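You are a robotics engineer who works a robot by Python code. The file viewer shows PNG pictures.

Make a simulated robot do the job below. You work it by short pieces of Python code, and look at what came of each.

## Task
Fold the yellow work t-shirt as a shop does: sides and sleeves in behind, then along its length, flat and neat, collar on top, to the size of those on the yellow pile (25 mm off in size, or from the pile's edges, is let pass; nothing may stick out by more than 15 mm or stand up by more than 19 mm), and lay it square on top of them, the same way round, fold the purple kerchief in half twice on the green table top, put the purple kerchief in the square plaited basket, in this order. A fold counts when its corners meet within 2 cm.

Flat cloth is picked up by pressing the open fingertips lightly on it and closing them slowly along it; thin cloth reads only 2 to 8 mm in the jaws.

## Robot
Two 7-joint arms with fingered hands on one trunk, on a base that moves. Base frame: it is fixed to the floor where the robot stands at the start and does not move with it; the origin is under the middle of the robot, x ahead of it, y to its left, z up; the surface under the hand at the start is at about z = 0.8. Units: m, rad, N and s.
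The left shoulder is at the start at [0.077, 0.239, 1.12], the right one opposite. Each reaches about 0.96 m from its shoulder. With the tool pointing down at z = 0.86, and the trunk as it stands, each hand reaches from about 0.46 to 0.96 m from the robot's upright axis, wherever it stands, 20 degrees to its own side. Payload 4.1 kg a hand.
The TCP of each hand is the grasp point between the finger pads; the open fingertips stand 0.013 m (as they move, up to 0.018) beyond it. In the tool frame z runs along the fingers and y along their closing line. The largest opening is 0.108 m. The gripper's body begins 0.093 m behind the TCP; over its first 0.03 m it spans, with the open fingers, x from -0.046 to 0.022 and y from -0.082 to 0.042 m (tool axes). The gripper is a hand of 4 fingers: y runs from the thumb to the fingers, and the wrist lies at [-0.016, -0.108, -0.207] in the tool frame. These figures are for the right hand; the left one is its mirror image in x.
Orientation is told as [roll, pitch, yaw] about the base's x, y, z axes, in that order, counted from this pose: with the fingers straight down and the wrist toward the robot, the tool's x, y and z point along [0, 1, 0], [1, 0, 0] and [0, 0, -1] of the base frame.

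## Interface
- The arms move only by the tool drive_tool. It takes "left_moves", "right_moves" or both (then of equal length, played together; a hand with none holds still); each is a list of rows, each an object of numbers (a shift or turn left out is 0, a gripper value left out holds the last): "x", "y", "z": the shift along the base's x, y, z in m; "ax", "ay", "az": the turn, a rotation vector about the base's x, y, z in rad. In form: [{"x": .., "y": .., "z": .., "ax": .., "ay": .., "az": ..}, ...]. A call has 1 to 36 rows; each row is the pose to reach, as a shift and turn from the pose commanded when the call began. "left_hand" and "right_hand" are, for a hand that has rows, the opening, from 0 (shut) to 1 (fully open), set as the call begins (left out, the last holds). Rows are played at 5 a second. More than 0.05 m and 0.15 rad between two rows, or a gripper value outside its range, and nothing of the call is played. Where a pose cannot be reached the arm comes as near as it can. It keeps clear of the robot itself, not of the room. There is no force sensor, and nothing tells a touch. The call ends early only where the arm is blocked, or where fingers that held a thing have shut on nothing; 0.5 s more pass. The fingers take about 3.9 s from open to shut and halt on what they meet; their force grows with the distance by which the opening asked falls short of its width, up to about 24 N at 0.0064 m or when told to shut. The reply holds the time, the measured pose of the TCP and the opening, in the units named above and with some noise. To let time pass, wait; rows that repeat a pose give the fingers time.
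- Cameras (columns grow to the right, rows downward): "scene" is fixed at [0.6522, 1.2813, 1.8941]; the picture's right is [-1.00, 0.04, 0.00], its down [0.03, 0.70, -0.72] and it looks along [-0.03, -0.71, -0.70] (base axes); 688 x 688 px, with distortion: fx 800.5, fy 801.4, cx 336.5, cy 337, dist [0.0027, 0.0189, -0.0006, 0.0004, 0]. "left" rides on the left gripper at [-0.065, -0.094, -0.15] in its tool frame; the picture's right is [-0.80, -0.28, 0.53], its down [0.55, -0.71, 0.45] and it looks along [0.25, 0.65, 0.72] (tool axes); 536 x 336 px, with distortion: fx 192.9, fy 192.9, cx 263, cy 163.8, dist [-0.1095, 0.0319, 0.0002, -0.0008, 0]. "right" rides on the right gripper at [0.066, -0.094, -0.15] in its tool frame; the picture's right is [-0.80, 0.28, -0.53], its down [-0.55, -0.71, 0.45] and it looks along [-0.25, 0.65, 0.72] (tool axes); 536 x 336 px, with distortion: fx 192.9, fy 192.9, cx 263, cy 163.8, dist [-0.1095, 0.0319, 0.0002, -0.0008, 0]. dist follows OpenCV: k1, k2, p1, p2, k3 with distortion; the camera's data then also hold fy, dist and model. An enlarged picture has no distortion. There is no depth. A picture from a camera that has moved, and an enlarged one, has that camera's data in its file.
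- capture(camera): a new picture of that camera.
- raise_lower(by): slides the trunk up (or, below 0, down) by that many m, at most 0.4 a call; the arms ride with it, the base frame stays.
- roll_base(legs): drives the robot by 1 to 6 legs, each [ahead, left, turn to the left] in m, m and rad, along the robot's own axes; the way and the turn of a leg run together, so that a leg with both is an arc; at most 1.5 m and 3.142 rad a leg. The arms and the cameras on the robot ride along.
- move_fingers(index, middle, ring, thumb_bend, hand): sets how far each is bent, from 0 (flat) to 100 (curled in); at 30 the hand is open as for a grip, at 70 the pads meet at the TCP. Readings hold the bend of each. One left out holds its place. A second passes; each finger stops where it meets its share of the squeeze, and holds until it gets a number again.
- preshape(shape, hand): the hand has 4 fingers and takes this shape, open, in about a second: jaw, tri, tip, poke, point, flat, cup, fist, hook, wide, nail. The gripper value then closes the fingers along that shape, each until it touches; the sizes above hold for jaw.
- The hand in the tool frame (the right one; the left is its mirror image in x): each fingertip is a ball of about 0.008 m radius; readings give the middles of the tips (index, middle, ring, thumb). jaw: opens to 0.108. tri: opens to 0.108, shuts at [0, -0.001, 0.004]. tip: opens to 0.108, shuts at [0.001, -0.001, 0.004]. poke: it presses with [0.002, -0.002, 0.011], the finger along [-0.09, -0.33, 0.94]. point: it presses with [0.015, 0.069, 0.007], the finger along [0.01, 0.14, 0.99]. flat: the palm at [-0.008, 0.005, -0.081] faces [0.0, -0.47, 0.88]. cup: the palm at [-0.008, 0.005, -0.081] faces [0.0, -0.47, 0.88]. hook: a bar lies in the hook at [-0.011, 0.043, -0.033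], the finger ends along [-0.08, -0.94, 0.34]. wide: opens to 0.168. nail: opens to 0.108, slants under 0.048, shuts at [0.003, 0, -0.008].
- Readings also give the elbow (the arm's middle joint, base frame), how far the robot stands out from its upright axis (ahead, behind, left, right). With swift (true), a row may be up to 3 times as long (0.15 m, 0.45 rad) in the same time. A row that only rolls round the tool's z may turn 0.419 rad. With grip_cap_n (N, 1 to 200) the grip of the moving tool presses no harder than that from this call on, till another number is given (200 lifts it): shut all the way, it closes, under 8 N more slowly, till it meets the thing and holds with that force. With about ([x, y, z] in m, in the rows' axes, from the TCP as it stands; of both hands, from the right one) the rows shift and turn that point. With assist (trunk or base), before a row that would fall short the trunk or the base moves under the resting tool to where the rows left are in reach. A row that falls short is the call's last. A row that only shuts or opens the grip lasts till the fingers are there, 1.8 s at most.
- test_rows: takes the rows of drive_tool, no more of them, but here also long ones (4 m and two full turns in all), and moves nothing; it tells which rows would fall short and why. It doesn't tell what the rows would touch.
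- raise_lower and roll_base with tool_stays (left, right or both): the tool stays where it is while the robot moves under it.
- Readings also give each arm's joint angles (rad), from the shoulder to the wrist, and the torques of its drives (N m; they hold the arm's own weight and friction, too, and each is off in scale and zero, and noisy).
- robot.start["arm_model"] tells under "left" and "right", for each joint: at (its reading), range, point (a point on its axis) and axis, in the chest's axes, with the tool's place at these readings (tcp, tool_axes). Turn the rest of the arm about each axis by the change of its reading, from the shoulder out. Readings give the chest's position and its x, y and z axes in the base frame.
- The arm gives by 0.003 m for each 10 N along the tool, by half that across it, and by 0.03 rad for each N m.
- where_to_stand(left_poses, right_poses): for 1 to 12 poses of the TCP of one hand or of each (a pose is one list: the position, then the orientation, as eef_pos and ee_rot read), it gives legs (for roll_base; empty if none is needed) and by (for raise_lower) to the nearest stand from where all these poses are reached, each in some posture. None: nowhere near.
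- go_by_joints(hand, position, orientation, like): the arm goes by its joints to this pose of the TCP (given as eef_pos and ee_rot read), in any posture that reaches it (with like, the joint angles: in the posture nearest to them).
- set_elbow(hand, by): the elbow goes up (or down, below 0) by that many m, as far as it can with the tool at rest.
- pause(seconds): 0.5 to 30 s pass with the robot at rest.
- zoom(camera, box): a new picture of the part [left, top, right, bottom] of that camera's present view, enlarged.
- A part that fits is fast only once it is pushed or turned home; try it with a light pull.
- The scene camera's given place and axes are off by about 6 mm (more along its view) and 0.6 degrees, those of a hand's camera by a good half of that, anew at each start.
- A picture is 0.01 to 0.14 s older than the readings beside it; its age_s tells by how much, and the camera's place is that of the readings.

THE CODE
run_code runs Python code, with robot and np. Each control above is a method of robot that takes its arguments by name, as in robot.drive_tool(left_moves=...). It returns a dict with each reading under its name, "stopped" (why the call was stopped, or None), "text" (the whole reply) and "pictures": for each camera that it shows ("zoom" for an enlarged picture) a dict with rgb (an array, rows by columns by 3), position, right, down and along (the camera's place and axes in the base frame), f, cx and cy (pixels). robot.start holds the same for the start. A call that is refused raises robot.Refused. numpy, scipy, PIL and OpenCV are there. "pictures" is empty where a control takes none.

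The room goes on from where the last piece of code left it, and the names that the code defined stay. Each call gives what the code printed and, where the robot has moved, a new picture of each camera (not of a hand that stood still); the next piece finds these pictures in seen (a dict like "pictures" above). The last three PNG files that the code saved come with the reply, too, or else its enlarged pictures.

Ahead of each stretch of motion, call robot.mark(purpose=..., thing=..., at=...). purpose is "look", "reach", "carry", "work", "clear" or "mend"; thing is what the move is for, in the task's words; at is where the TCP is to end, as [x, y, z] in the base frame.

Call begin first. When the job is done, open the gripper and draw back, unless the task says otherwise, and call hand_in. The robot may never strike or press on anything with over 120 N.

Request:
begin()

```text
The code runs in /workdir/runs/start0.
time: 0.0
left_eef_pos: [0.5155, 0.4354, 1.0344]
left_ee_rot: [0.0, 0.002, 0.0]
left_width: 0.1077
left_shape: jaw
left_bend: [30.0, 30.0, 30.0, 30.0]
left_fingertips: [[-0.0094, 0.06, 0.0041], [0.0101, 0.0617, 0.0041], [0.0279, 0.0618, -0.0002], [0.0072, -0.061, 0.0022]]
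left_joint angles: [0.333, 1.276, 0.202, 2.316, 1.236, -1.688, 0.737]
left_joint torques: [11.03, 16.84, 7.47, -0.43, -1.26, 0.71, 0.05]
left_elbow: [0.175, 0.601, 1.036]
right_eef_pos: [0.6354, -0.0749, 1.1208]
right_ee_rot: [0.0, 0.002, 0.0]
right_width: 0.108
right_shape: jaw
right_bend: [30.0, 30.0, 30.0, 30.0]
right_fingertips: [[0.0092, 0.0608, 0.0041], [-0.0095, 0.0619, 0.0035], [-0.0279, 0.0619, 0.0001], [-0.0072, -0.0607, 0.0025]]
right_joint angles: [1.597, 0.841, -0.876, 1.632, -1.955, 1.705, -2.112]
right_joint torques: [23.78, 4.83, 9.91, -2.05, 0.08, -0.54, -0.31]
right_elbow: [0.432, -0.393, 1.22]
trunk travel left (down, up): [-0.626, 0.314]
robot x, y, heading: [-0.0018, -0.0001, 0.002]
stands out: [0.72, 0.29, 0.68, 0.47]
chest position: [0.0042, 0.0014, 1.1187]
chest axes: [[1.0, 0.0, -0.0038], [0.0, 1.0, -0.0013], [0.0038, 0.0013, 1.0]]
at 0 s; pictures: scene, right, left
```

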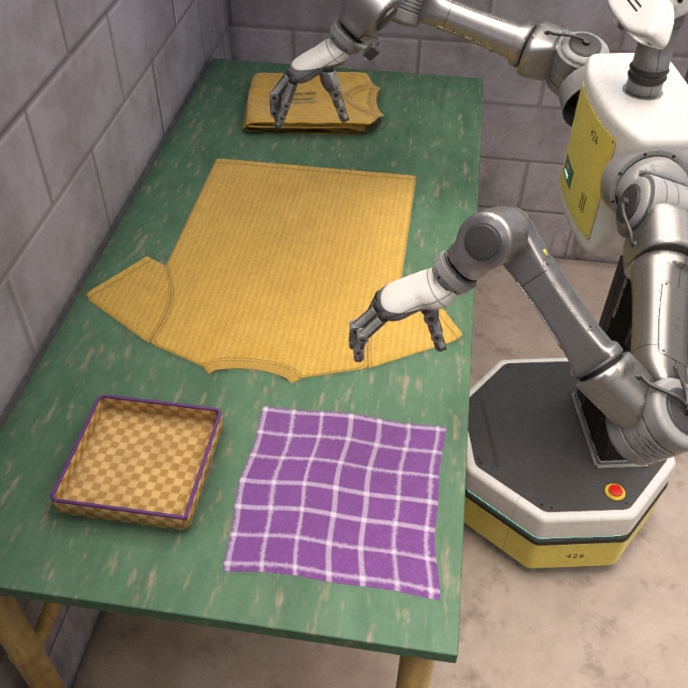

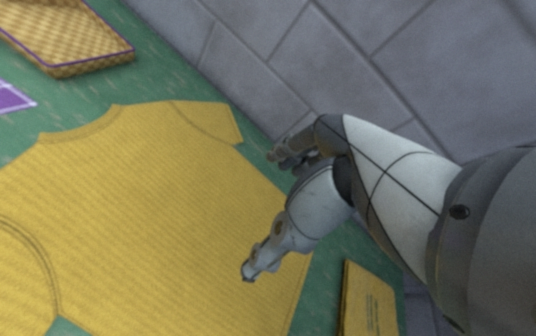

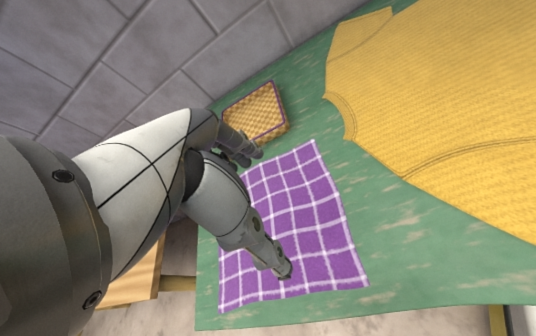

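```python
import numpy as np, cv2
from PIL import Image
S=robot.start
print(S.keys())
for k,v in S['pictures'].items():
    print(k,{a:(b if a!='rgb' else b.shape) for a,b in v.items()})
print(S['arm_model'])
z1=robot.zoom(camera='scene',box=[230,40,410,160])
print({a:(b if a!='rgb' else b.shape) for a,b in z1['pictures']['zoom'].items()})
Image.fromarray(z1['pictures']['zoom']['rgb']).save('z1.png')
z2=robot.zoom(camera='scene',box=[70,130,490,410])
Image.fromarray(z2['pictures']['zoom']['rgb']).save('z2.png')
z3=robot.zoom(camera='scene',box=[30,360,470,630])
Image.fromarray(z3['pictures']['zoom']['rgb']).save('z3.png')
```

```text
dict_keys(['stopped', 'text', 'time', 'left_eef_pos', 'left_ee_rot', 'left_width', 'left_shape', 'left_bend', 'left_fingertips', 'left_joint angles', 'left_joint torques', 'left_elbow', 'right_eef_pos', 'right_ee_rot', 'right_width', 'right_shape', 'right_bend', 'right_fingertips', 'right_joint angles', 'right_joint torques', 'right_elbow', 'trunk travel left (down, up)', 'robot x, y, heading', 'stands out', 'chest position', 'chest axes', 'pictures', 'arm_model'])
scene {'position': array([0.6522, 1.2813, 1.8941]), 'right': array([-0.9993,  0.0379,  0.    ]), 'down': array([ 0.0265,  0.6984, -0.7152]), 'along': array([-0.0271, -0.7147, -0.6989]), 'f': 800.5, 'cx': 336.5, 'cy': 337.0, 'fy': 801.4, 'dist': array([ 0.0027,  0.0189, -0.0006,  0.0004,  0.    ]), 'model': 'radial', 'age_s': 0.084, 'rgb': (688, 688, 3)}
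right {'position': array([ 0.5416, -0.0095,  1.2709]), 'right': array([ 0.2847, -0.7969,  0.5327]), 'down': array([-0.7061, -0.5502, -0.4458]), 'along': array([ 0.6484, -0.2492, -0.7193]), 'f': 192.9, 'cx': 263.0, 'cy': 163.8, 'fy': 192.9, 'dist': array([-0.1095,  0.0319,  0.0002, -0.0008,  0.    ]), 'model': 'radial', 'age_s': 0.098, 'rgb': (336, 536, 3)}
left {'position': array([0.422 , 0.3699, 1.185 ]), 'right': array([-0.2832, -0.7986, -0.5311]), 'down': array([-0.7075,  0.5478, -0.4465]), 'along': array([ 0.6475,  0.2494, -0.7201]), 'f': 192.9, 'cx': 263.0, 'cy': 163.8, 'fy': 192.9, 'dist': array([-0.1095,  0.0319,  0.0002, -0.0008,  0.    ]), 'model': 'radial', 'age_s': 0.103, 'rgb': (336, 536, 3)}
{'left': {'at': [0.33283, 1.27653, 0.20263, 2.3157, 1.23587, -1.68773, 0.73635], 'range': [[-1.15192, 2.96706], [-0.40143, 2.56563], [-2.56563, 2.56563], [0.03491, 2.51327], [-2.86234, 2.86234], [-2.00713, 2.00713], [-3.00197, 3.00197]], 'point': [[0.0658, 0.1642, 0.0008], [0.0729, 0.2375, 0.002], [0.094, 0.3464, -0.0277], [0.1707, 0.5995, -0.0815], [0.2479, 0.5502, -0.0202], [0.3982, 0.4485, 0.1272], [0.4316, 0.4486, 0.0835]], 'axis': [[0.0011, -0.955, -0.2967], [0.944, -0.0969, 0.3155], [-0.1839, -0.9483, 0.2588], [0.4585, -0.3157, -0.8307], [-0.5145, 0.6679, -0.5378], [-0.5336, -0.7403, -0.4089], [-0.6067, -0.0018, 0.795]], 'slides': [False, False, False, False, False, False, False], 'tcp': [0.5077, 0.4327, -0.0791], 'tool_axes': [[-0.0003, 1.0, 0.002], [1.0, 0.0003, 0.0061], [0.0061, 0.002, -1.0]]}, 'right': {'at': [1.59698, 0.84195, -0.87616, 1.63241, -1.95459, 1.70501, -2.11167], 'range': [[-1.15192, 2.96706], [-0.40143, 2.56563], [-2.56563, 2.56563], [0.03491, 2.51327], [-2.86234, 2.86234], [-2.00713, 2.00713], [-3.00197, 3.00197]], 'point': [[0.0658, -0.1671, 0.0003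], [0.0874, -0.2341, 0.0217], [0.1857, -0.29, 0.0419], [0.427, -0.3944, 0.1027], [0.489, -0.3185, 0.1532], [0.5174, -0.0943, 0.2131], [0.5508, -0.0943, 0.1694]], 'axis': [[-0.0011, -0.9557, 0.2943], [0.0297, -0.2942, -0.9553], [0.8558, -0.4863, 0.1764], [-0.3535, -0.3007, 0.8858], [0.3244, 0.8488, 0.4176], [-0.6812, 0.5159, -0.5195], [0.607, 0.0013, -0.7947]], 'slides': [False, False, False, False, False, False, False], 'tcp': [0.6269, -0.0778, 0.0069], 'tool_axes': [[0.0002, 1.0, 0.0017], [1.0, -0.0002, 0.0065], [0.0065, 0.0017, -1.0]]}}
{'position': array([0.6522, 1.2813, 1.8941]), 'right': array([-0.9993,  0.0379,  0.    ]), 'down': array([ 0.0265,  0.6984, -0.7152]), 'along': array([-0.0271, -0.7147, -0.6989]), 'f': 3060.5, 'cx': 407.0, 'cy': 1248.1, 'age_s': 0.084, 'rgb': (688, 688, 3)}
at 0 s; pictures: z1.png, z2.png, z3.png
```

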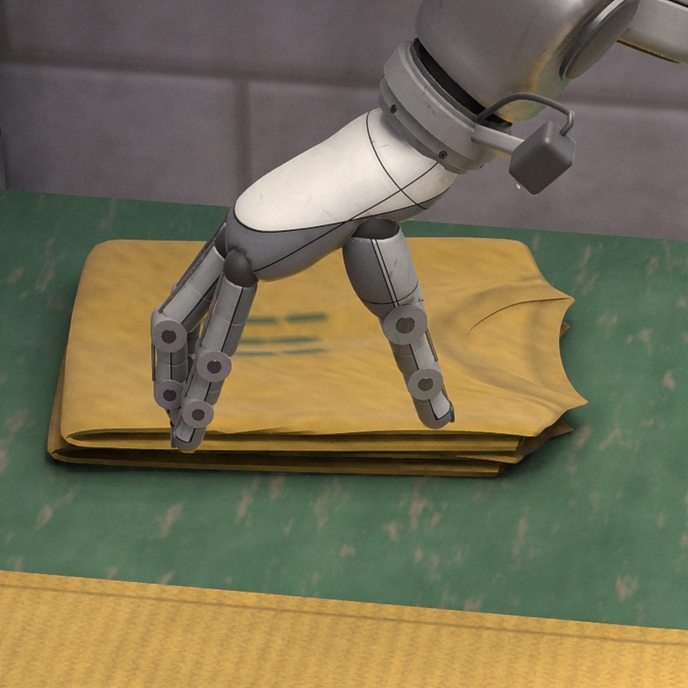

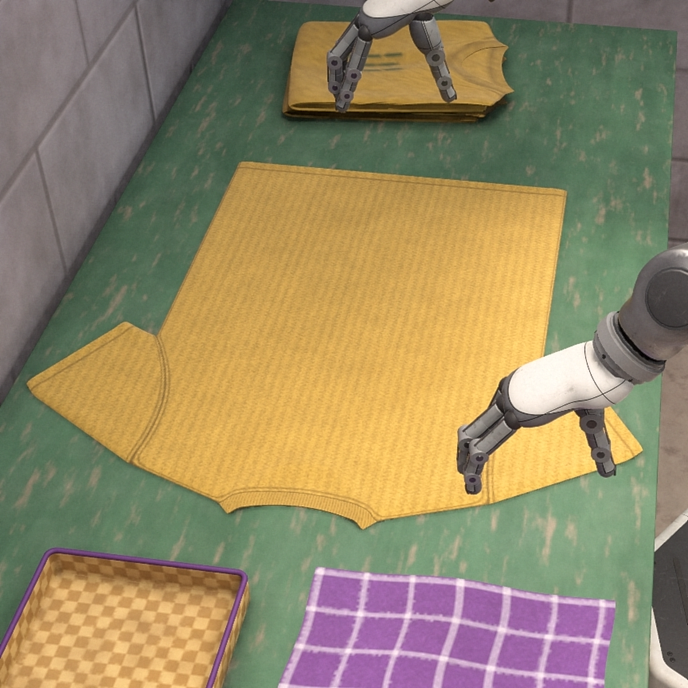

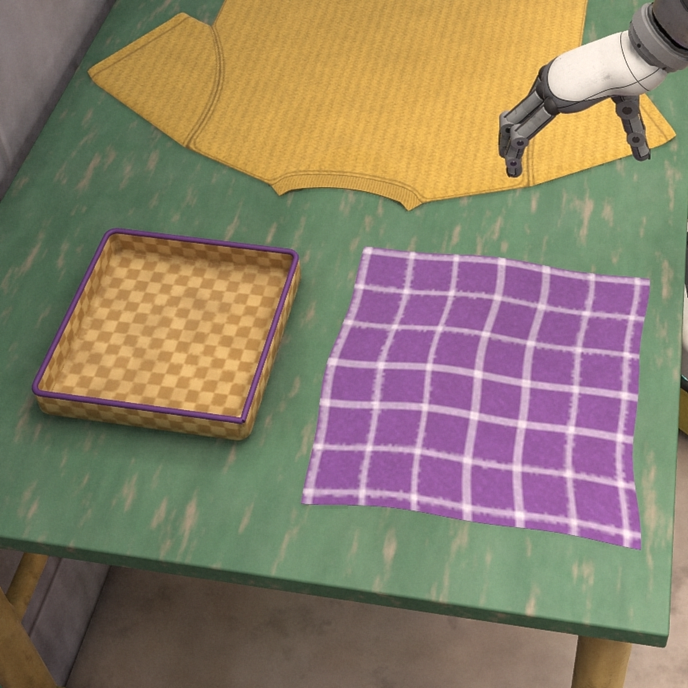

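```python
import numpy as np, cv2
from PIL import Image, ImageDraw
from scipy.spatial.transform import Rotation as Rot
np.set_printoptions(precision=4,suppress=True,linewidth=160)
def camR(c): return np.array([c['right'],c['down'],c['along']],float)
def camK(c): return np.array([[c['f'],0,c['cx']],[0,c.get('fy',c['f']),c['cy']],[0,0,1.]])
def camD(c): return np.array(c.get('dist',np.zeros(5)),float)
def proj(c,P):
    P=np.atleast_2d(np.array(P,float))
    q=(P-c['position'])@camR(c).T
    x=q[:,0]/q[:,2];y=q[:,1]/q[:,2]
    k1,k2,p1,p2,k3=camD(c)
    r2=x*x+y*y
    s=1+k1*r2+k2*r2*r2+k3*r2**3
    xd=x*s+2*p1*x*y+p2*(r2+2*x*x); yd=y*s+p1*(r2+2*y*y)+2*p2*x*y
    uv=np.stack([c['f']*xd+c['cx'],c.get('fy',c['f'])*yd+c['cy']],1)
    uv[q[:,2]<=0.01]=-1e4
    return uv
def ray(c,uv):
    uv=np.atleast_2d(np.array(uv,float))
    n=cv2.undistortPointsIter(uv.reshape(-1,1,2),camK(c),camD(c),None,None,(cv2.TERM_CRITERIA_COUNT|cv2.TERM_CRITERIA_EPS,100,1e-9)).reshape(-1,2)
    d=np.c_[n,np.ones(len(n))]@camR(c)
    return d/np.linalg.norm(d,axis=1,keepdims=True)
def back(c,uv,z=0.8):
    d=ray(c,uv); t=(z-c['position'][2])/d[:,2]
    return c['position']+d*t[:,None]
def tri(obs):
    A=np.zeros((3,3));b=np.zeros(3)
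    for c,uv in obs:
        d=ray(c,uv)[0];M=np.eye(3)-np.outer(d,d);A+=M;b+=M@c['position']
    p=np.linalg.solve(A,b)
    return p,[np.linalg.norm(np.cross(p-c['position'],ray(c,uv)[0])) for c,uv in obs]
def topview(c,xr,yr,z=0.8,res=0.001,grid=0.05,name=None,pts=None):
    # image: up = +x, left = +y
    xs=np.arange(xr[1],xr[0],-res); ys=np.arange(yr[1],yr[0],-res)
    X,Y=np.meshgrid(xs,ys,indexing='ij')
    uv=proj(c,np.c_[X.ravel(),Y.ravel(),np.full(X.size,z)]).astype(np.float32)
    im=cv2.remap(c['rgb'],uv[:,0].reshape(X.shape),uv[:,1].reshape(X.shape),cv2.INTER_CUBIC)
    raw=im.copy()
    if grid:
        ov=im.copy()
        for x in np.arange(np.ceil(xr[0]/grid)*grid,xr[1],grid):
            r=int(round((xr[1]-x)/res)); cv2.line(ov,(0,r),(im.shape[1],r),(255,255,255),1)
        for y in np.arange(np.ceil(yr[0]/grid)*grid,yr[1],grid):
            cc=int(round((yr[1]-y)/res)); cv2.line(ov,(cc,0),(cc,im.shape[0]),(255,255,255),1)
        im=cv2.addWeighted(ov,0.3,im,0.7,0)
        for x in np.arange(np.ceil(xr[0]/grid)*grid,xr[1],grid):
            r=int(round((xr[1]-x)/res)); cv2.putText(im,'%.2f'%x,(2,r-2),cv2.FONT_HERSHEY_SIMPLEX,0.35,(255,255,255),1)
        for y in np.arange(np.ceil(yr[0]/grid)*grid,yr[1],grid):
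            cc=int(round((yr[1]-y)/res)); cv2.putText(im,'%.2f'%y,(cc+2,10),cv2.FONT_HERSHEY_SIMPLEX,0.35,(255,255,255),1)
    if pts is not None:
        for p in pts:
            cv2.circle(im,(int(round((yr[1]-p[1])/res)),int(round((xr[1]-p[0])/res))),3,(255,0,0),1)
    if name: Image.fromarray(im).save(name)
    return raw
sc0=S['pictures']['scene']; L0=S['pictures']['left']; R0=S['pictures']['right']
_=topview(sc0,(0.25,1.35),(-1.0,1.0),res=0.0015,grid=0.1,name='t0.png')
_=topview(L0,(0.25,1.35),(-1.0,1.0),res=0.0015,grid=0.1,name='t1.png')
_=topview(R0,(0.25,1.35),(-1.0,1.0),res=0.0015,grid=0.1,name='t2.png')
```

```text
at 0 s; pictures: t0.png, t1.png, t2.png
```

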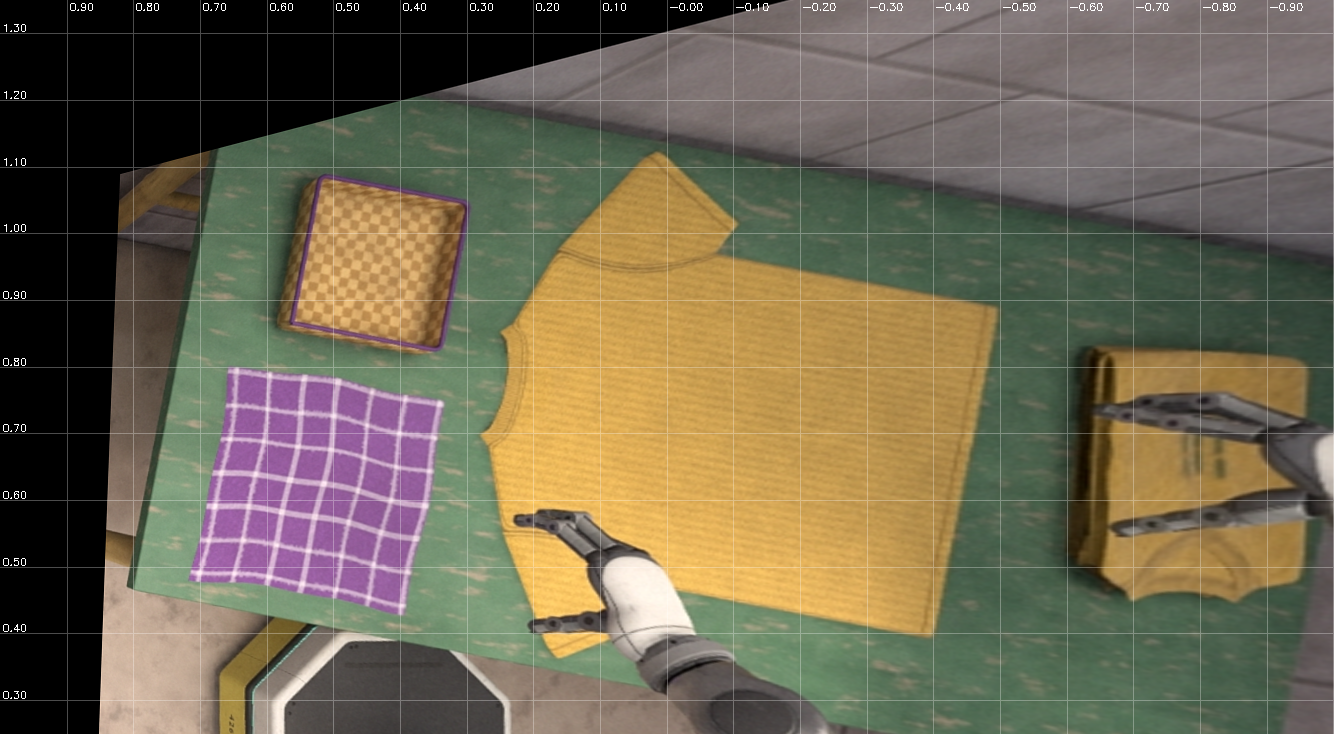

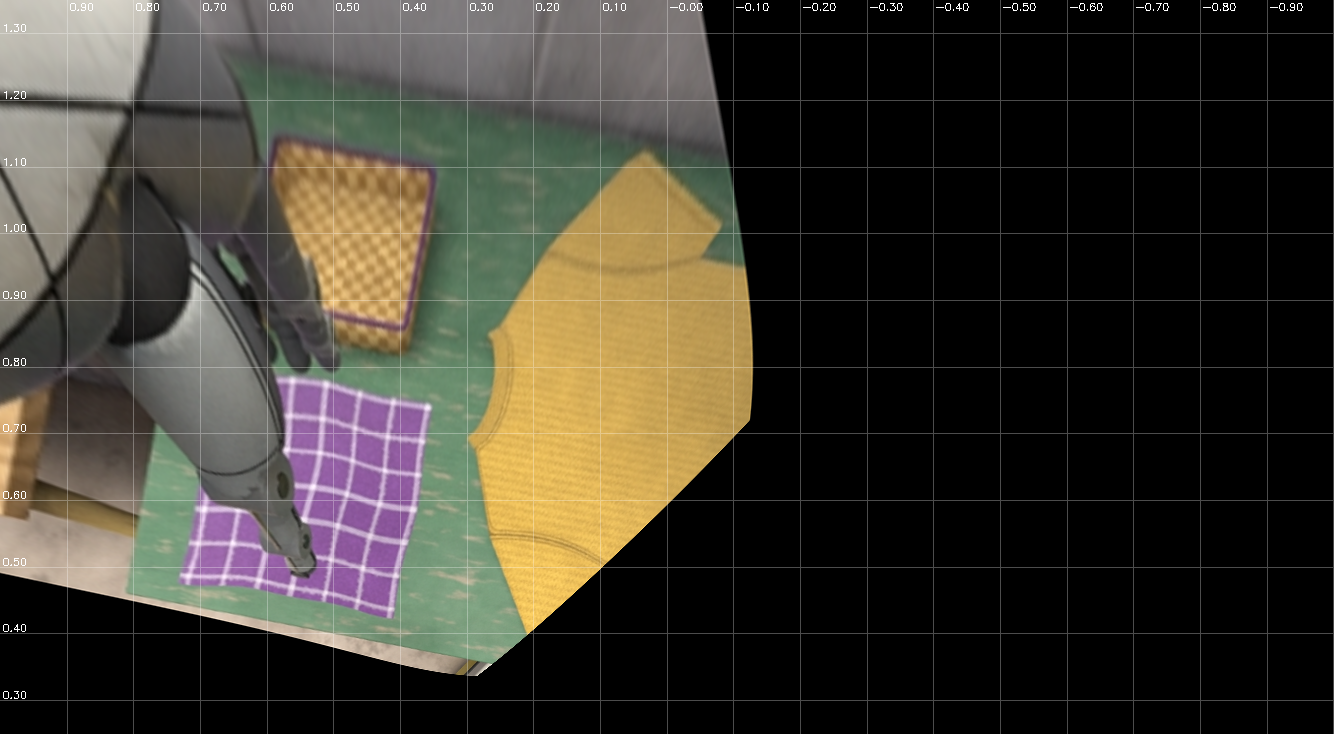

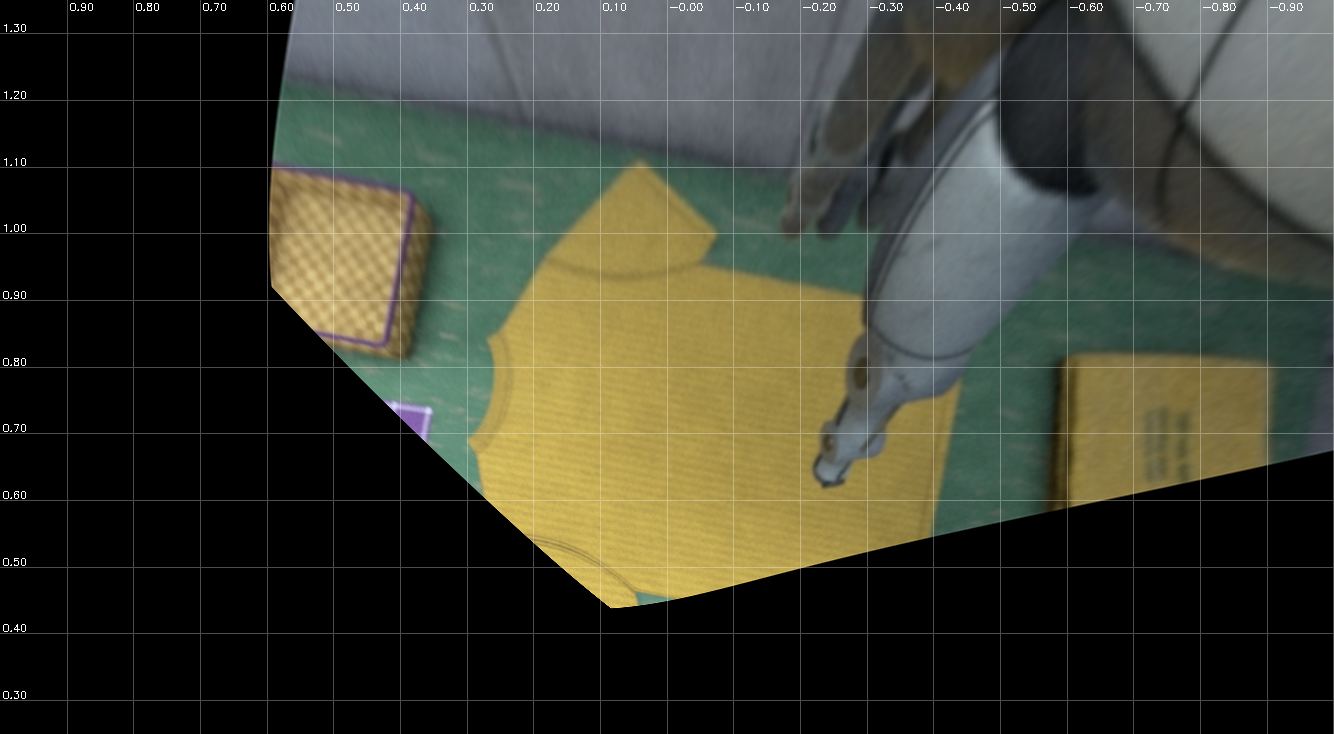

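```python
import time, os
print(os.cpu_count())
t0=time.time()
def zoomc(cam,box):
    r=robot.zoom(camera=cam,box=[int(round(b)) for b in box]); c=dict(r['pictures']['zoom']); c['cam']=cam; return c
zl=zoomc('left',[200,120,380,320]); zr=zoomc('right',[200,110,380,310])
print({a:(b if a!='rgb' else b.shape) for a,b in zl.items()})
print({a:(b if a!='rgb' else b.shape) for a,b in zr.items()})
print(time.time()-t0)
def toolR(rpy):
    R0_=np.array([[0,1,0],[1,0,0],[0,0,-1.]]).T
    return Rot.from_euler('xyz',rpy).as_matrix()@R0_
def tips(r,h):
    return np.array(r[h+'_eef_pos'])+np.array(r[h+'_fingertips'])@toolR(r[h+'_ee_rot']).T
def drawtips(c,P,im=None):
    im=c['rgb'].copy() if im is None else im
    for p,uv in zip(P,proj(c,P)):
        rad=c['f']*0.008/((p-c['position'])@c['along'])
        cv2.circle(im,(int(uv[0]),int(uv[1])),int(rad),(255,0,0),1)
    return im
a=drawtips(zl,tips(S,'left'));b=drawtips(zr,tips(S,'right'))
h=max(a.shape[0],b.shape[0])
Image.fromarray(np.hstack([a,b])).save('a.png')
zs1=zoomc('scene',[340,280,455,395]); zs2=zoomc('scene',[255,40,370,155])
Image.fromarray(np.hstack([drawtips(zs1,tips(S,'left')),drawtips(zs2,tips(S,'right'))])).save('b.png')
print(proj(zs1,tips(S,'left')),proj(zs2,tips(S,'right')))
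```

```text
2
{'position': array([0.422 , 0.3699, 1.185 ]), 'right': array([-0.2832, -0.7986, -0.5311]), 'down': array([-0.7075,  0.5478, -0.4465]), 'along': array([ 0.6475,  0.2494, -0.7201]), 'f': 295.0, 'cx': 221.5, 'cy': 70.1, 'age_s': 0.103, 'rgb': (332, 536, 3), 'cam': 'left'}
{'position': array([ 0.5416, -0.0095,  1.2709]), 'right': array([ 0.2847, -0.7969,  0.5327]), 'down': array([-0.7061, -0.5502, -0.4458]), 'along': array([ 0.6484, -0.2492, -0.7193]), 'f': 296.4, 'cx': 221.3, 'cy': 86.7, 'age_s': 0.098, 'rgb': (332, 536, 3), 'cam': 'right'}
1.8822298049926758
[[153.1374 413.8268]
 [151.339  469.0928]
 [155.906  508.552 ]
 [637.0085 441.6442]] [[185.3166 553.293 ]
 [182.1802 521.2012]
 [182.1272 482.1344]
 [569.1251 513.8766]]
at 0 s; pictures: a.png, b.png
```

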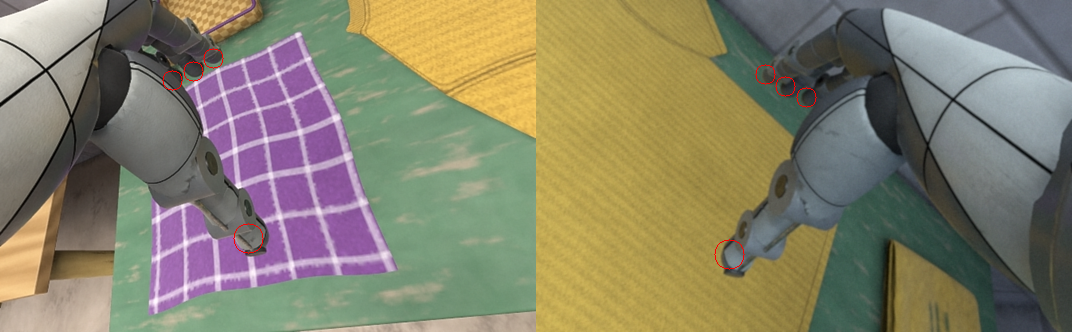

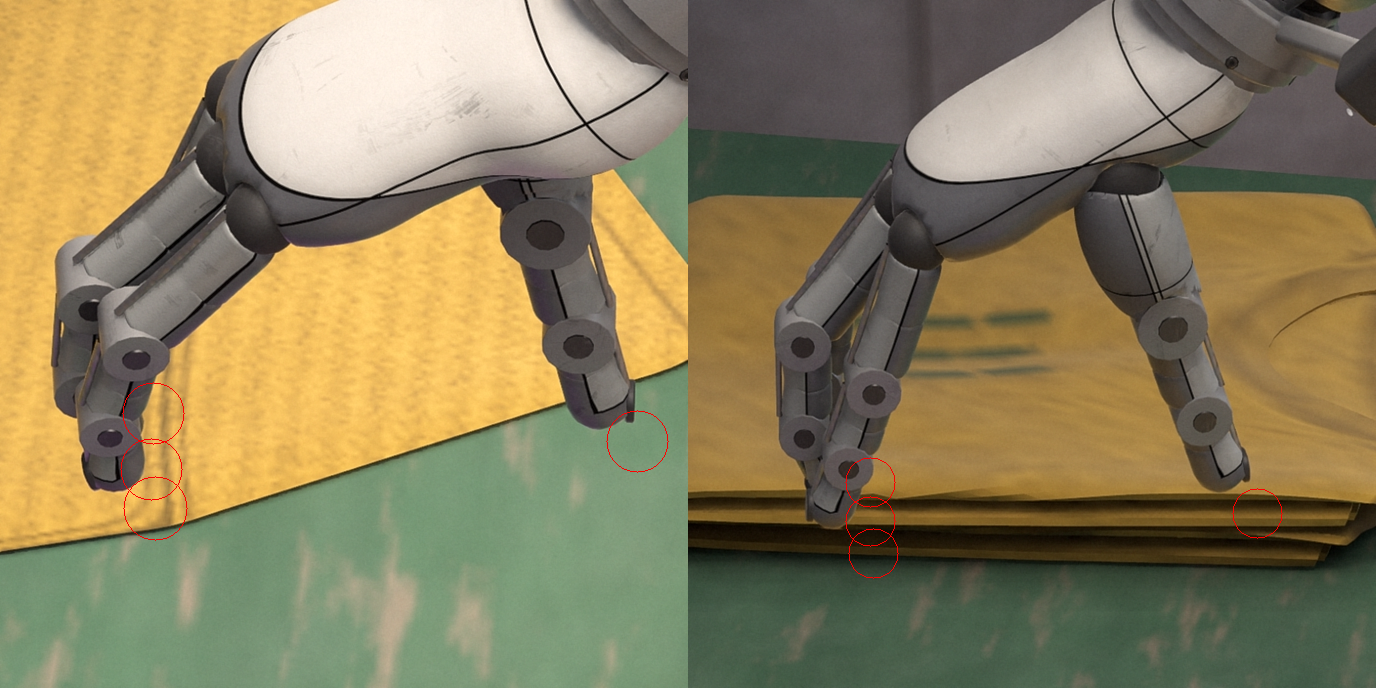

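```python
from scipy.optimize import least_squares
CORR={'scene':np.zeros(6),'left':np.zeros(6),'right':np.zeros(6)}  # rotvec, shift in camera axes
def fix(c,corr=None):
    k=CORR[c['cam']] if corr is None else corr
    R=camR(c); 
    u,_,vt=np.linalg.svd(R); R=u@vt
    R2=Rot.from_rotvec(k[:3]).as_matrix()@R
    d=dict(c); d['position']=np.array(c['position'])+k[3:]@R; d['right'],d['down'],d['along']=R2
    return d
def mosaic(cam,box,n,m):
    l,t,r,b=box; w=(r-l)/n; h=(b-t)/m; out=[]
    W,H=(688,688) if cam=='scene' else (536,336)
    for i in range(n):
        for j in range(m):
            out.append(zoomc(cam,[max(0,l+i*w-3),max(0,t+j*h-3),min(W,l+(i+1)*w+3),min(H,t+(j+1)*h+3)]))
    return out
def rect(cs,P):
    # P: (...,3) points -> colours, from the tile in which each lies most centrally
    sh=P.shape[:-1]; Pf=P.reshape(-1,3)
    best=np.full(len(Pf),0.0); out=np.zeros((len(Pf),3),np.uint8)
    for c in cs:
        uv=proj(fix(c),Pf); H,W=c['rgb'].shape[:2]
        mg=np.minimum(np.minimum(uv[:,0],W-1-uv[:,0]),np.minimum(uv[:,1],H-1-uv[:,1]))
        sel=mg>best
        if sel.any():
            im=cv2.remap(c['rgb'],uv[:,0].reshape(sh).astype(np.float32),uv[:,1].reshape(sh).astype(np.float32),cv2.INTER_LINEAR).reshape(-1,3)
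            out[sel]=im[sel]; best[sel]=mg[sel]
    return out.reshape(sh+(3,)),(best>0).reshape(sh)
def gridP(xr,yr,z,res):
    xs=np.arange(xr[1],xr[0],-res); ys=np.arange(yr[1],yr[0],-res)
    X,Y=np.meshgrid(xs,ys,indexing='ij'); return np.dstack([X,Y,np.full(X.shape,z)])
t0=time.time()
M0={'scene':mosaic('scene',[0,50,490,660],3,4),'left':mosaic('left',[190,0,536,336],3,4),'right':mosaic('right',[0,0,420,336],3,4)}
print(time.time()-t0,[c['f'] for c in M0['left']])
G=gridP((0.25,1.3),(-1.0,0.85),0.8,0.001)
T={k:rect(v,G) for k,v in M0.items()}
for k in T: Image.fromarray(T[k][0]).resize((1233,700),Image.LANCZOS).save('m_%s.png'%k)
```

```text
23.293097496032715 [642.5, 686.8, 683.4, 637.2, 622.9, 653.9, 651.5, 622.9, 652.7, 642.5, 643.0, 650.9]
at 0 s; pictures: m_scene.png, m_left.png, m_right.png
```

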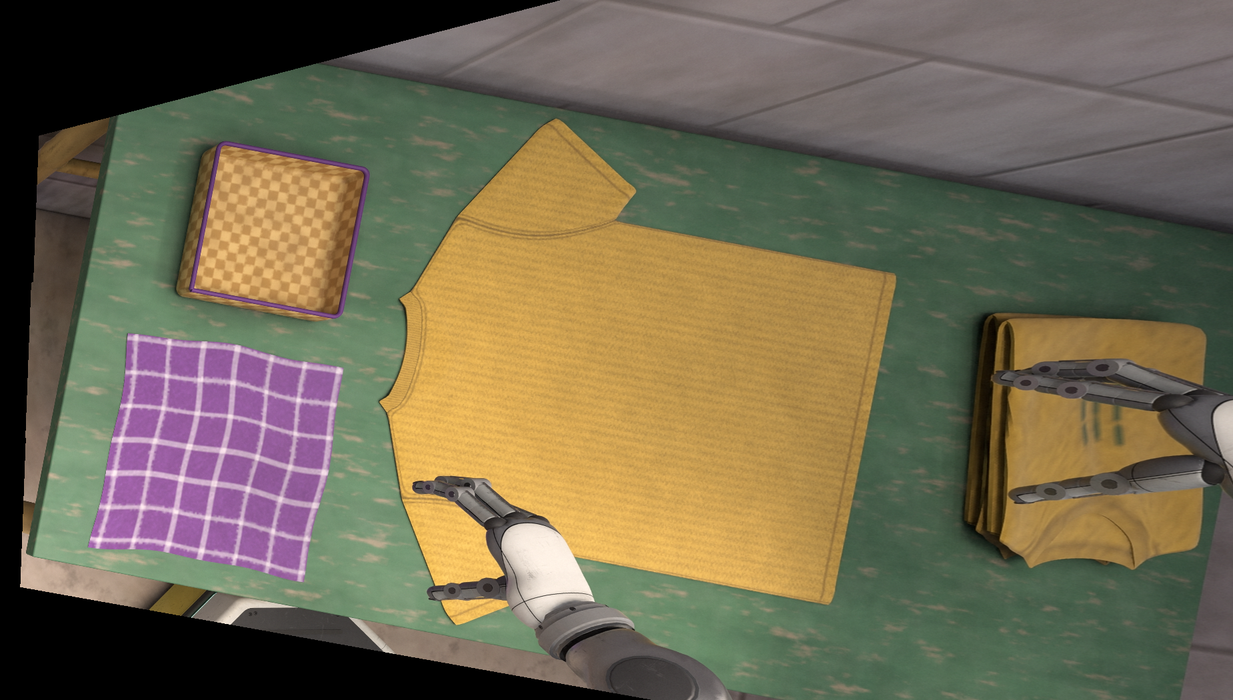

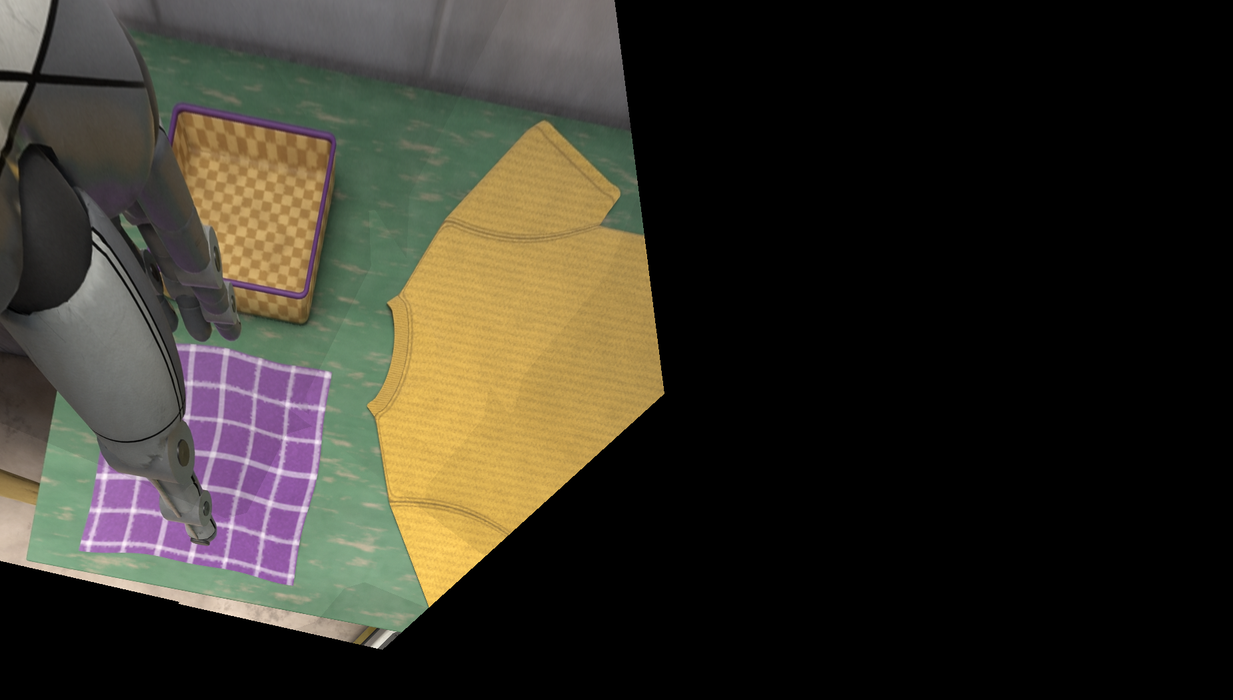

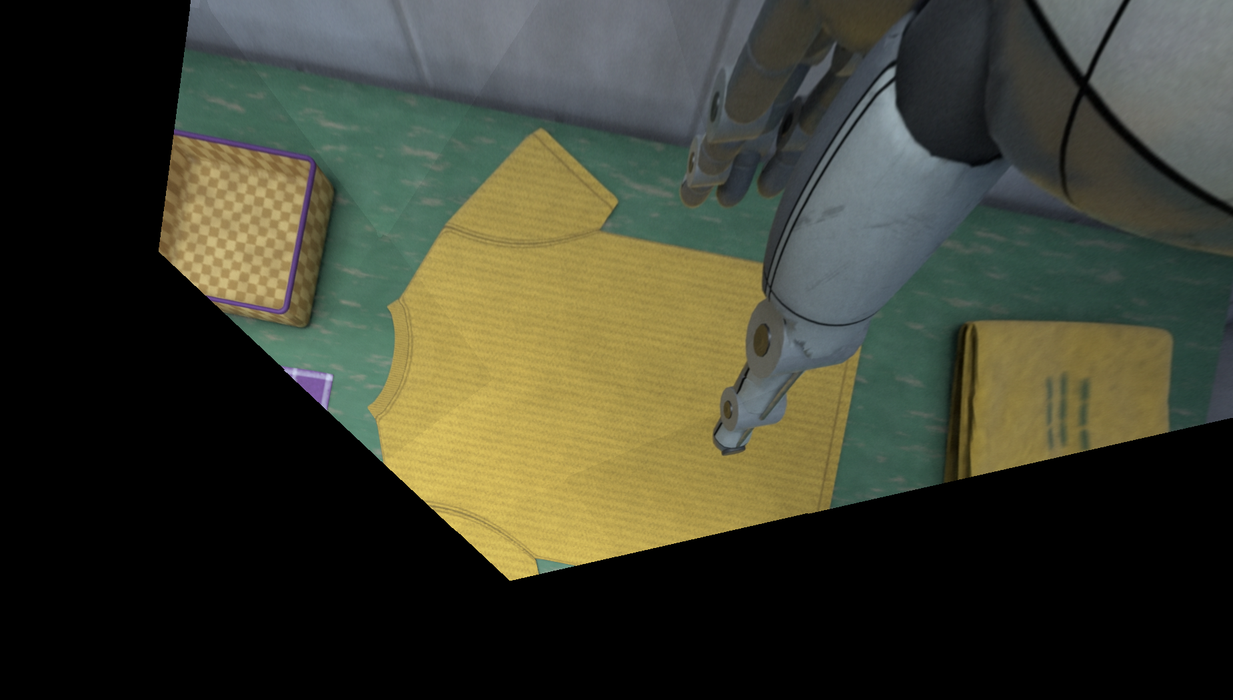

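```python
def hp(im):
    g=im[...,0].astype(np.float32); g=cv2.GaussianBlur(g,(0,0),1.5)
    return (g-cv2.GaussianBlur(g,(0,0),10))/(cv2.GaussianBlur(g,(0,0),10)+10)
def green(im):
    f=cv2.GaussianBlur(im,(0,0),1).astype(float); r,g,b=f[...,0],f[...,1],f[...,2]
    m=((g>r*1.12)&(g>b*1.03)).astype(np.uint8)
    m=cv2.morphologyEx(m,cv2.MORPH_CLOSE,np.ones((15,15),np.uint8))
    return m>0
def match(TA,TB,G,half=25,search=45,step=25,thr=0.8):
    (A,va),(B,vb)=TA,TB; a=hp(A);b=hp(B); ga=green(A)&va; gb=green(B)&vb; out=[]
    H,W=a.shape
    for r in range(half+search,H-half-search,step):
        for c in range(half+search,W-half-search,step):
            if not ga[r-half:r+half+1,c-half:c+half+1].all() or not gb[r,c]: continue
            t=a[r-half:r+half+1,c-half:c+half+1]
            if t[8:-8,8:-8].std()<0.03: continue
            s=cv2.matchTemplate(b[r-half-search:r+half+search+1,c-half-search:c+half+search+1],t,cv2.TM_CCOEFF_NORMED)
            _,mx,_,(x,y)=cv2.minMaxLoc(s)
            if mx<thr or x in(0,2*search) or y in (0,2*search): continue
            dx=0.5*(s[y,x-1]-s[y,x+1])/(s[y,x-1]-2*s[y,x]+s[y,x+1]); dy=0.5*(s[y-1,x]-s[y+1,x])/(s[y-1,x]-2*s[y,x]+s[y+1,x])
            res=abs(G[1,0,0]-G[0,0,0])
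            pa=G[r,c]; pb=pa+np.array([-(y+dy-search)*res,-(x+dx-search)*res,0])
            out.append((pa,pb))
    return out
def basecam(cs):
    c=dict(cs[0]); c.pop('rgb'); c['f']=1.;c['cx']=0.;c['cy']=0.; c.pop('fy',None); c.pop('dist',None); return c
def bearing(c,P):  # unit rays in camera axes (under the present correction)
    f=fix(c); q=(np.atleast_2d(P)-f['position'])@camR(f).T; return q/np.linalg.norm(q,axis=1,keepdims=True)
PAIRS=[]
def addpairs(csA,csB,TA,TB,G,**kw):
    m=match(TA,TB,G,**kw)
    if len(m)<3: print('few',len(m)); return
    pa=np.array([x[0] for x in m]);pb=np.array([x[1] for x in m])
    print(csA[0]['cam'],csB[0]['cam'],len(m),np.median(pb-pa,0),(pb-pa).std(0))
    ca,cb=basecam(csA),basecam(csB)
    PAIRS.append((ca,bearing(ca,pa),cb,bearing(cb,pb)))
addpairs(M0['left'],M0['scene'],T['left'],T['scene'],G,half=20,step=15)
addpairs(M0['right'],M0['scene'],T['right'],T['scene'],G,half=20,step=15)
addpairs(M0['left'],M0['right'],T['left'],T['right'],G,half=20,step=15)
TIPOBS=[(zs1,(114,461),tips(S,'left')[2]),(zs1,(598,399),tips(S,'left')[3]),(zs2,(143,504),tips(S,'right')[0]),(zs2,(532,468),tips(S,'right')[3])]
def calib(verbose=True):
    def res(p):
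        K={'scene':p[:6],'left':p[6:12],'right':p[12:18]}; z=p[18]; out=[]
        for ca,ba,cb,bb in PAIRS:
            q=[]
            for c,b in((ca,ba),(cb,bb)):
                f=fix(c,K[c['cam']]); d=b@camR(f); q.append(f['position']+d*((z-f['position'][2])/d[:,2])[:,None])
            out.append(((q[0]-q[1])[:,:2]/0.001/np.sqrt(max(1,len(ba)/15))).ravel())
        for c,uv,P in TIPOBS:
            f=fix(c,K[c['cam']]); dist=(P-f['position'])@f['along']
            out.append((proj(f,P)[0]-uv)/c['f']*dist/0.0012)
        out.append(p[:6]/np.array([.007]*3+[.005,.005,.008])); out.append(p[6:12]/np.array([.004]*3+[.003]*3)); out.append(p[12:18]/np.array([.004]*3+[.003]*3)); out.append([(z-0.8)/0.02])
        return np.concatenate(out)
    r=least_squares(res,np.r_[CORR['scene'],CORR['left'],CORR['right'],0.8],loss='soft_l1',x_scale=0.005)
    sd=np.sqrt(np.diag(np.linalg.inv(r.jac.T@r.jac)))
    if verbose: print(r.x[:6],r.x[6:12],r.x[12:18],'z',r.x[18],'sd z',sd[18],'cost',r.cost,'tips',r.fun[-19-2*len(TIPOBS):-19])
    return r.x
p=calib()
```

```text
left scene 205 [ 0.0064 -0.0176  0.    ] [0.0035 0.0013 0.    ]
right scene 332 [ 0.015  -0.0234  0.    ] [0.0032 0.011  0.    ]
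left right 165 [-0.0079 -0.0025  0.    ] [0.0025 0.0013 0.    ]
[ 0.0065 -0.0061  0.0004  0.003   0.0033  0.0041] [ 0.0032 -0.0076 -0.0011  0.0002  0.0017  0.0003] [ 0.0003 -0.0001  0.0011 -0.002   0.0009 -0.0012] z 0.7988978366468206 sd z 0.002228246047831681 cost 59.11786637362684 tips [ 0.2281  0.7545 -0.099  -0.2301  0.6672  0.3987 -0.186  -0.3284]
at 0 s; pictures: none, as the robot has not moved
```

```python
CORR['scene'],CORR['left'],CORR['right']=p[:6].copy(),p[6:12].copy(),p[12:18].copy(); ZT=0.799
def frameP(o,ang,ar,br,z,res):
    # picture: up = direction ang (a), left = b
    ea=np.array([np.cos(ang),np.sin(ang),0]); eb=np.array([-np.sin(ang),np.cos(ang),0])
    A,B=np.meshgrid(np.arange(ar[1],ar[0],-res),np.arange(br[1],br[0],-res),indexing='ij')
    return np.array([o[0],o[1],z])+A[...,None]*ea+B[...,None]*eb
def annotate(im,ar,br,res,grid=0.05,alpha=0.25):
    ov=im.copy()
    A=np.arange(np.ceil(ar[0]/grid-1e-6)*grid,ar[1],grid); B=np.arange(np.ceil(br[0]/grid-1e-6)*grid,br[1],grid)
    for x in A: r=int(round((ar[1]-x)/res)); cv2.line(ov,(0,r),(im.shape[1],r),(255,255,255),1)
    for y in B: c=int(round((br[1]-y)/res)); cv2.line(ov,(c,0),(c,im.shape[0]),(255,255,255),1)
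    im=cv2.addWeighted(ov,alpha,im,1-alpha,0)
    for x in A: r=int(round((ar[1]-x)/res)); cv2.putText(im,'%.2f'%x,(2,r-2),cv2.FONT_HERSHEY_SIMPLEX,0.38,(255,255,255),1,cv2.LINE_AA)
    for y in B: c=int(round((br[1]-y)/res)); cv2.putText(im,'%.2f'%y,(c+2,11),cv2.FONT_HERSHEY_SIMPLEX,0.38,(255,255,255),1,cv2.LINE_AA)
    return im
def view(cs,ar,br,z,res=0.001,o=(0,0),ang=0,name=None,grid=0.05,gain=1.0):
    im,_=rect(cs,frameP(o,ang,ar,br,z,res))
    if gain!=1: im=np.clip(im*gain,0,255).astype(np.uint8)
    im2=annotate(im,ar,br,res,grid) if grid else im
    if name: Image.fromarray(im2).save(name)
    return im2
G=gridP((0.25,1.3),(-0.55,0.33),ZT+0.002,0.001)
im,_=rect(M0['scene'],G)
f=im.astype(float); m=((f[...,0]>f[...,1]*1.1)&(f[...,0]>f[...,2]*1.8)).astype(np.uint8)
m=cv2.morphologyEx(m,cv2.MORPH_OPEN,np.ones((3,3),np.uint8))
cn=max(cv2.findContours(m,cv2.RETR_EXTERNAL,cv2.CHAIN_APPROX_NONE)[0],key=cv2.contourArea)
ap=cv2.approxPolyDP(cn,2.5,True)[:,0]
print(G[ap[:,1],ap[:,0],:2])
pz=mosaic('scene',[235,55,395,145],2,1)
pr=[zoomc('right',[325,245,415,336])]
Image.fromarray(np.hstack([c['rgb'] for c in pz])).save('pile.png')
Image.fromarray(pr[0]['rgb']).resize((1072,pr[0]['rgb'].shape[0]*2),Image.LANCZOS).save('pile_r.png')
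a=view(pz,(0.38,0.88),(-0.98,-0.52),0.83,0.0007,gain=1.3); b=view(pr,(0.38,0.88),(-0.98,-0.52),0.83,0.0007,gain=1.3)
Image.fromarray(np.hstack([a,b])).save('pile_t.png')
```

```text
[[ 1.093  0.059]
 [ 0.963  0.182]
 [ 0.854  0.249]
 [ 0.839  0.269]
 [ 0.809  0.259]
 [ 0.763  0.261]
 [ 0.714  0.276]
 [ 0.697  0.285]
 [ 0.684  0.299]
 [ 0.657  0.285]
 [ 0.541  0.267]
 [ 0.413  0.218]
 [ 0.419  0.153]
 [ 0.424  0.145]
 [ 0.422  0.126]
 [ 0.427  0.117]
 [ 0.473  0.142]
 [ 0.496  0.142]
 [ 0.536  0.189]
 [ 0.548  0.22 ]
 [ 0.548  0.242]
 [ 0.555  0.251]
 [ 0.564  0.251]
 [ 0.568  0.244]
 [ 0.568  0.22 ]
 [ 0.575  0.213]
 [ 0.571  0.141]
 [ 0.563  0.134]
 [ 0.556  0.134]
 [ 0.533  0.107]
 [ 0.511  0.053]
 [ 0.485  0.029]
 [ 0.455  0.012]
 [ 0.384 -0.36 ]
 [ 0.403 -0.369]
 [ 0.85  -0.456]
 [ 0.868 -0.456]
 [ 0.873 -0.445]
 [ 0.951 -0.047]
 [ 0.954 -0.046]
 [ 0.993 -0.076]
 [ 0.999 -0.075]
 [ 1.096  0.028]
 [ 1.102  0.042]]
at 0 s; pictures: pile.png, pile_r.png, pile_t.png
```

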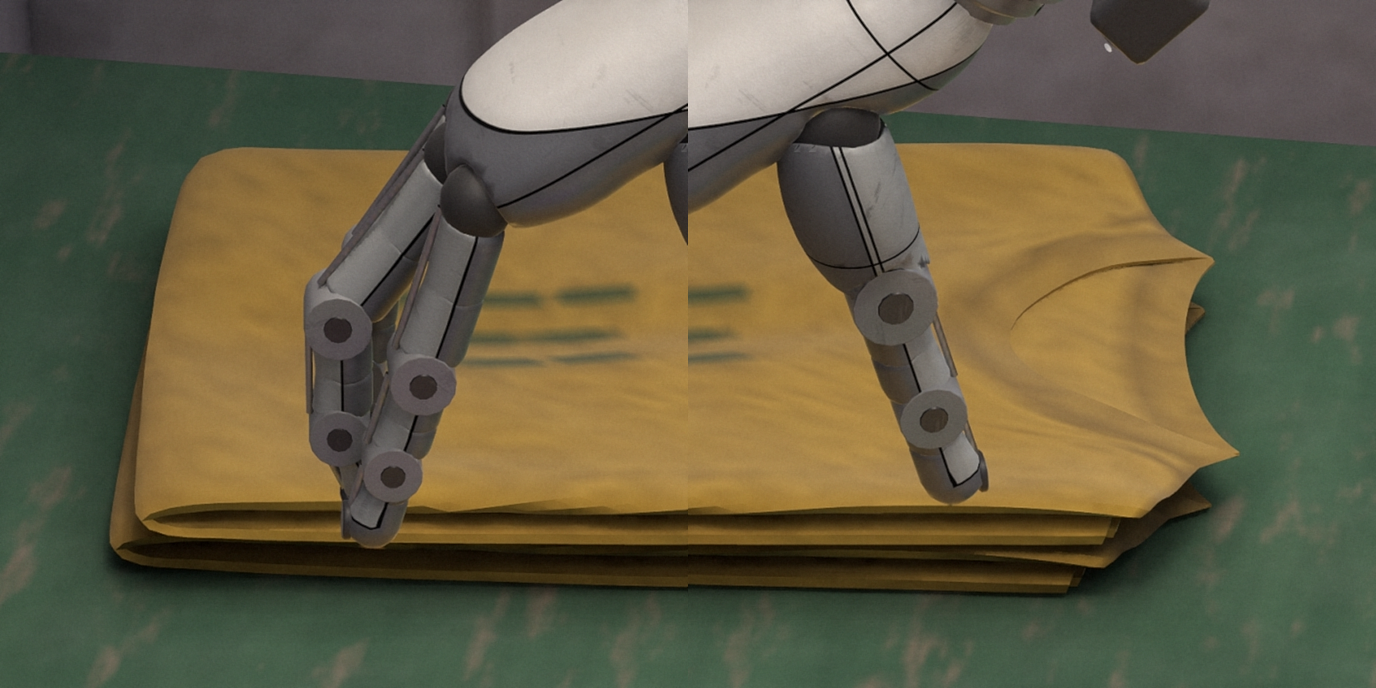

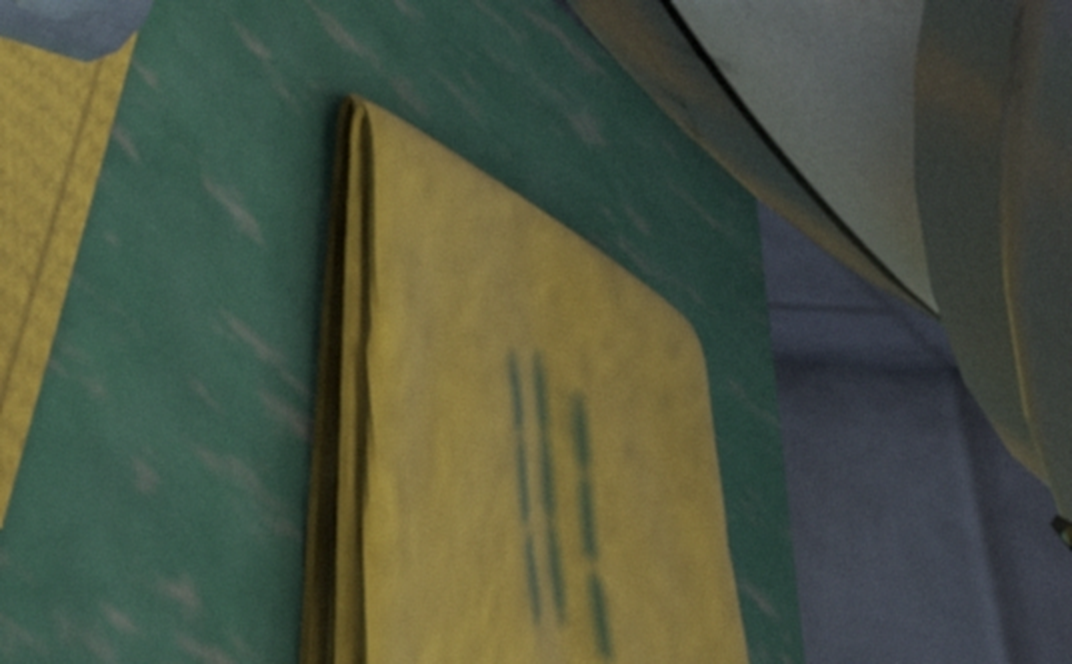

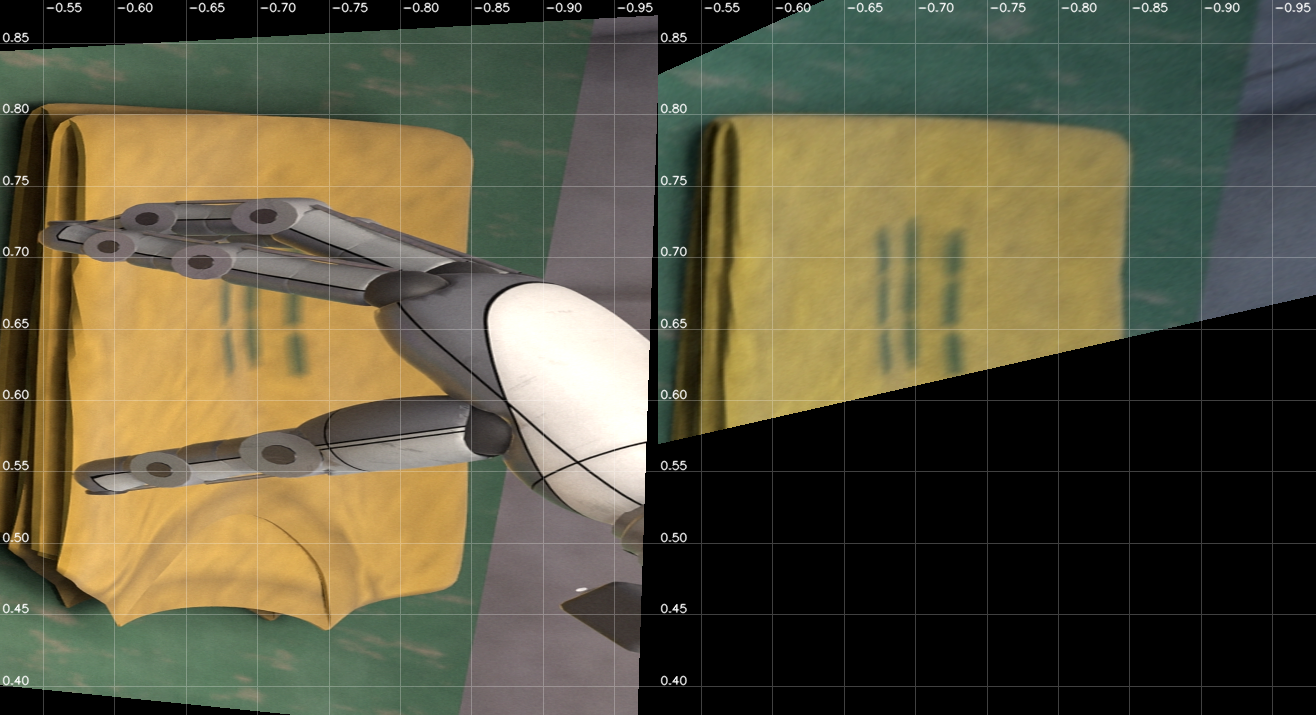

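```python
SO=np.array([0.627,-0.4125]); SA=np.radians(-11.0)
EV=np.array([np.cos(SA),np.sin(SA),0]); EU=np.array([-np.sin(SA),np.cos(SA),0]); EZ=np.array([0,0,1.])
def W(v,u,z): return np.array([SO[0],SO[1],z])+v*EV+u*EU
def VU(p): d=np.array(p,float)[...,:2]-SO; return np.stack([d@EV[:2],d@EU[:2]],-1)
view(M0['scene'],(-0.48,0.5),(-0.5,1.25),ZT+0.002,0.00125,o=SO,ang=SA,name='a.png')
c1=zoomc('scene',[195,320,310,435]); c2=zoomc('scene',[75,230,190,345])
Image.fromarray(np.hstack([c1['rgb'],c2['rgb']])).save('b.png')
c3=zoomc('scene',[400,20,688,600])
Image.fromarray(c3['rgb']).save('c.png')
```

```text
at 0 s; pictures: a.png, b.png, c.png
```

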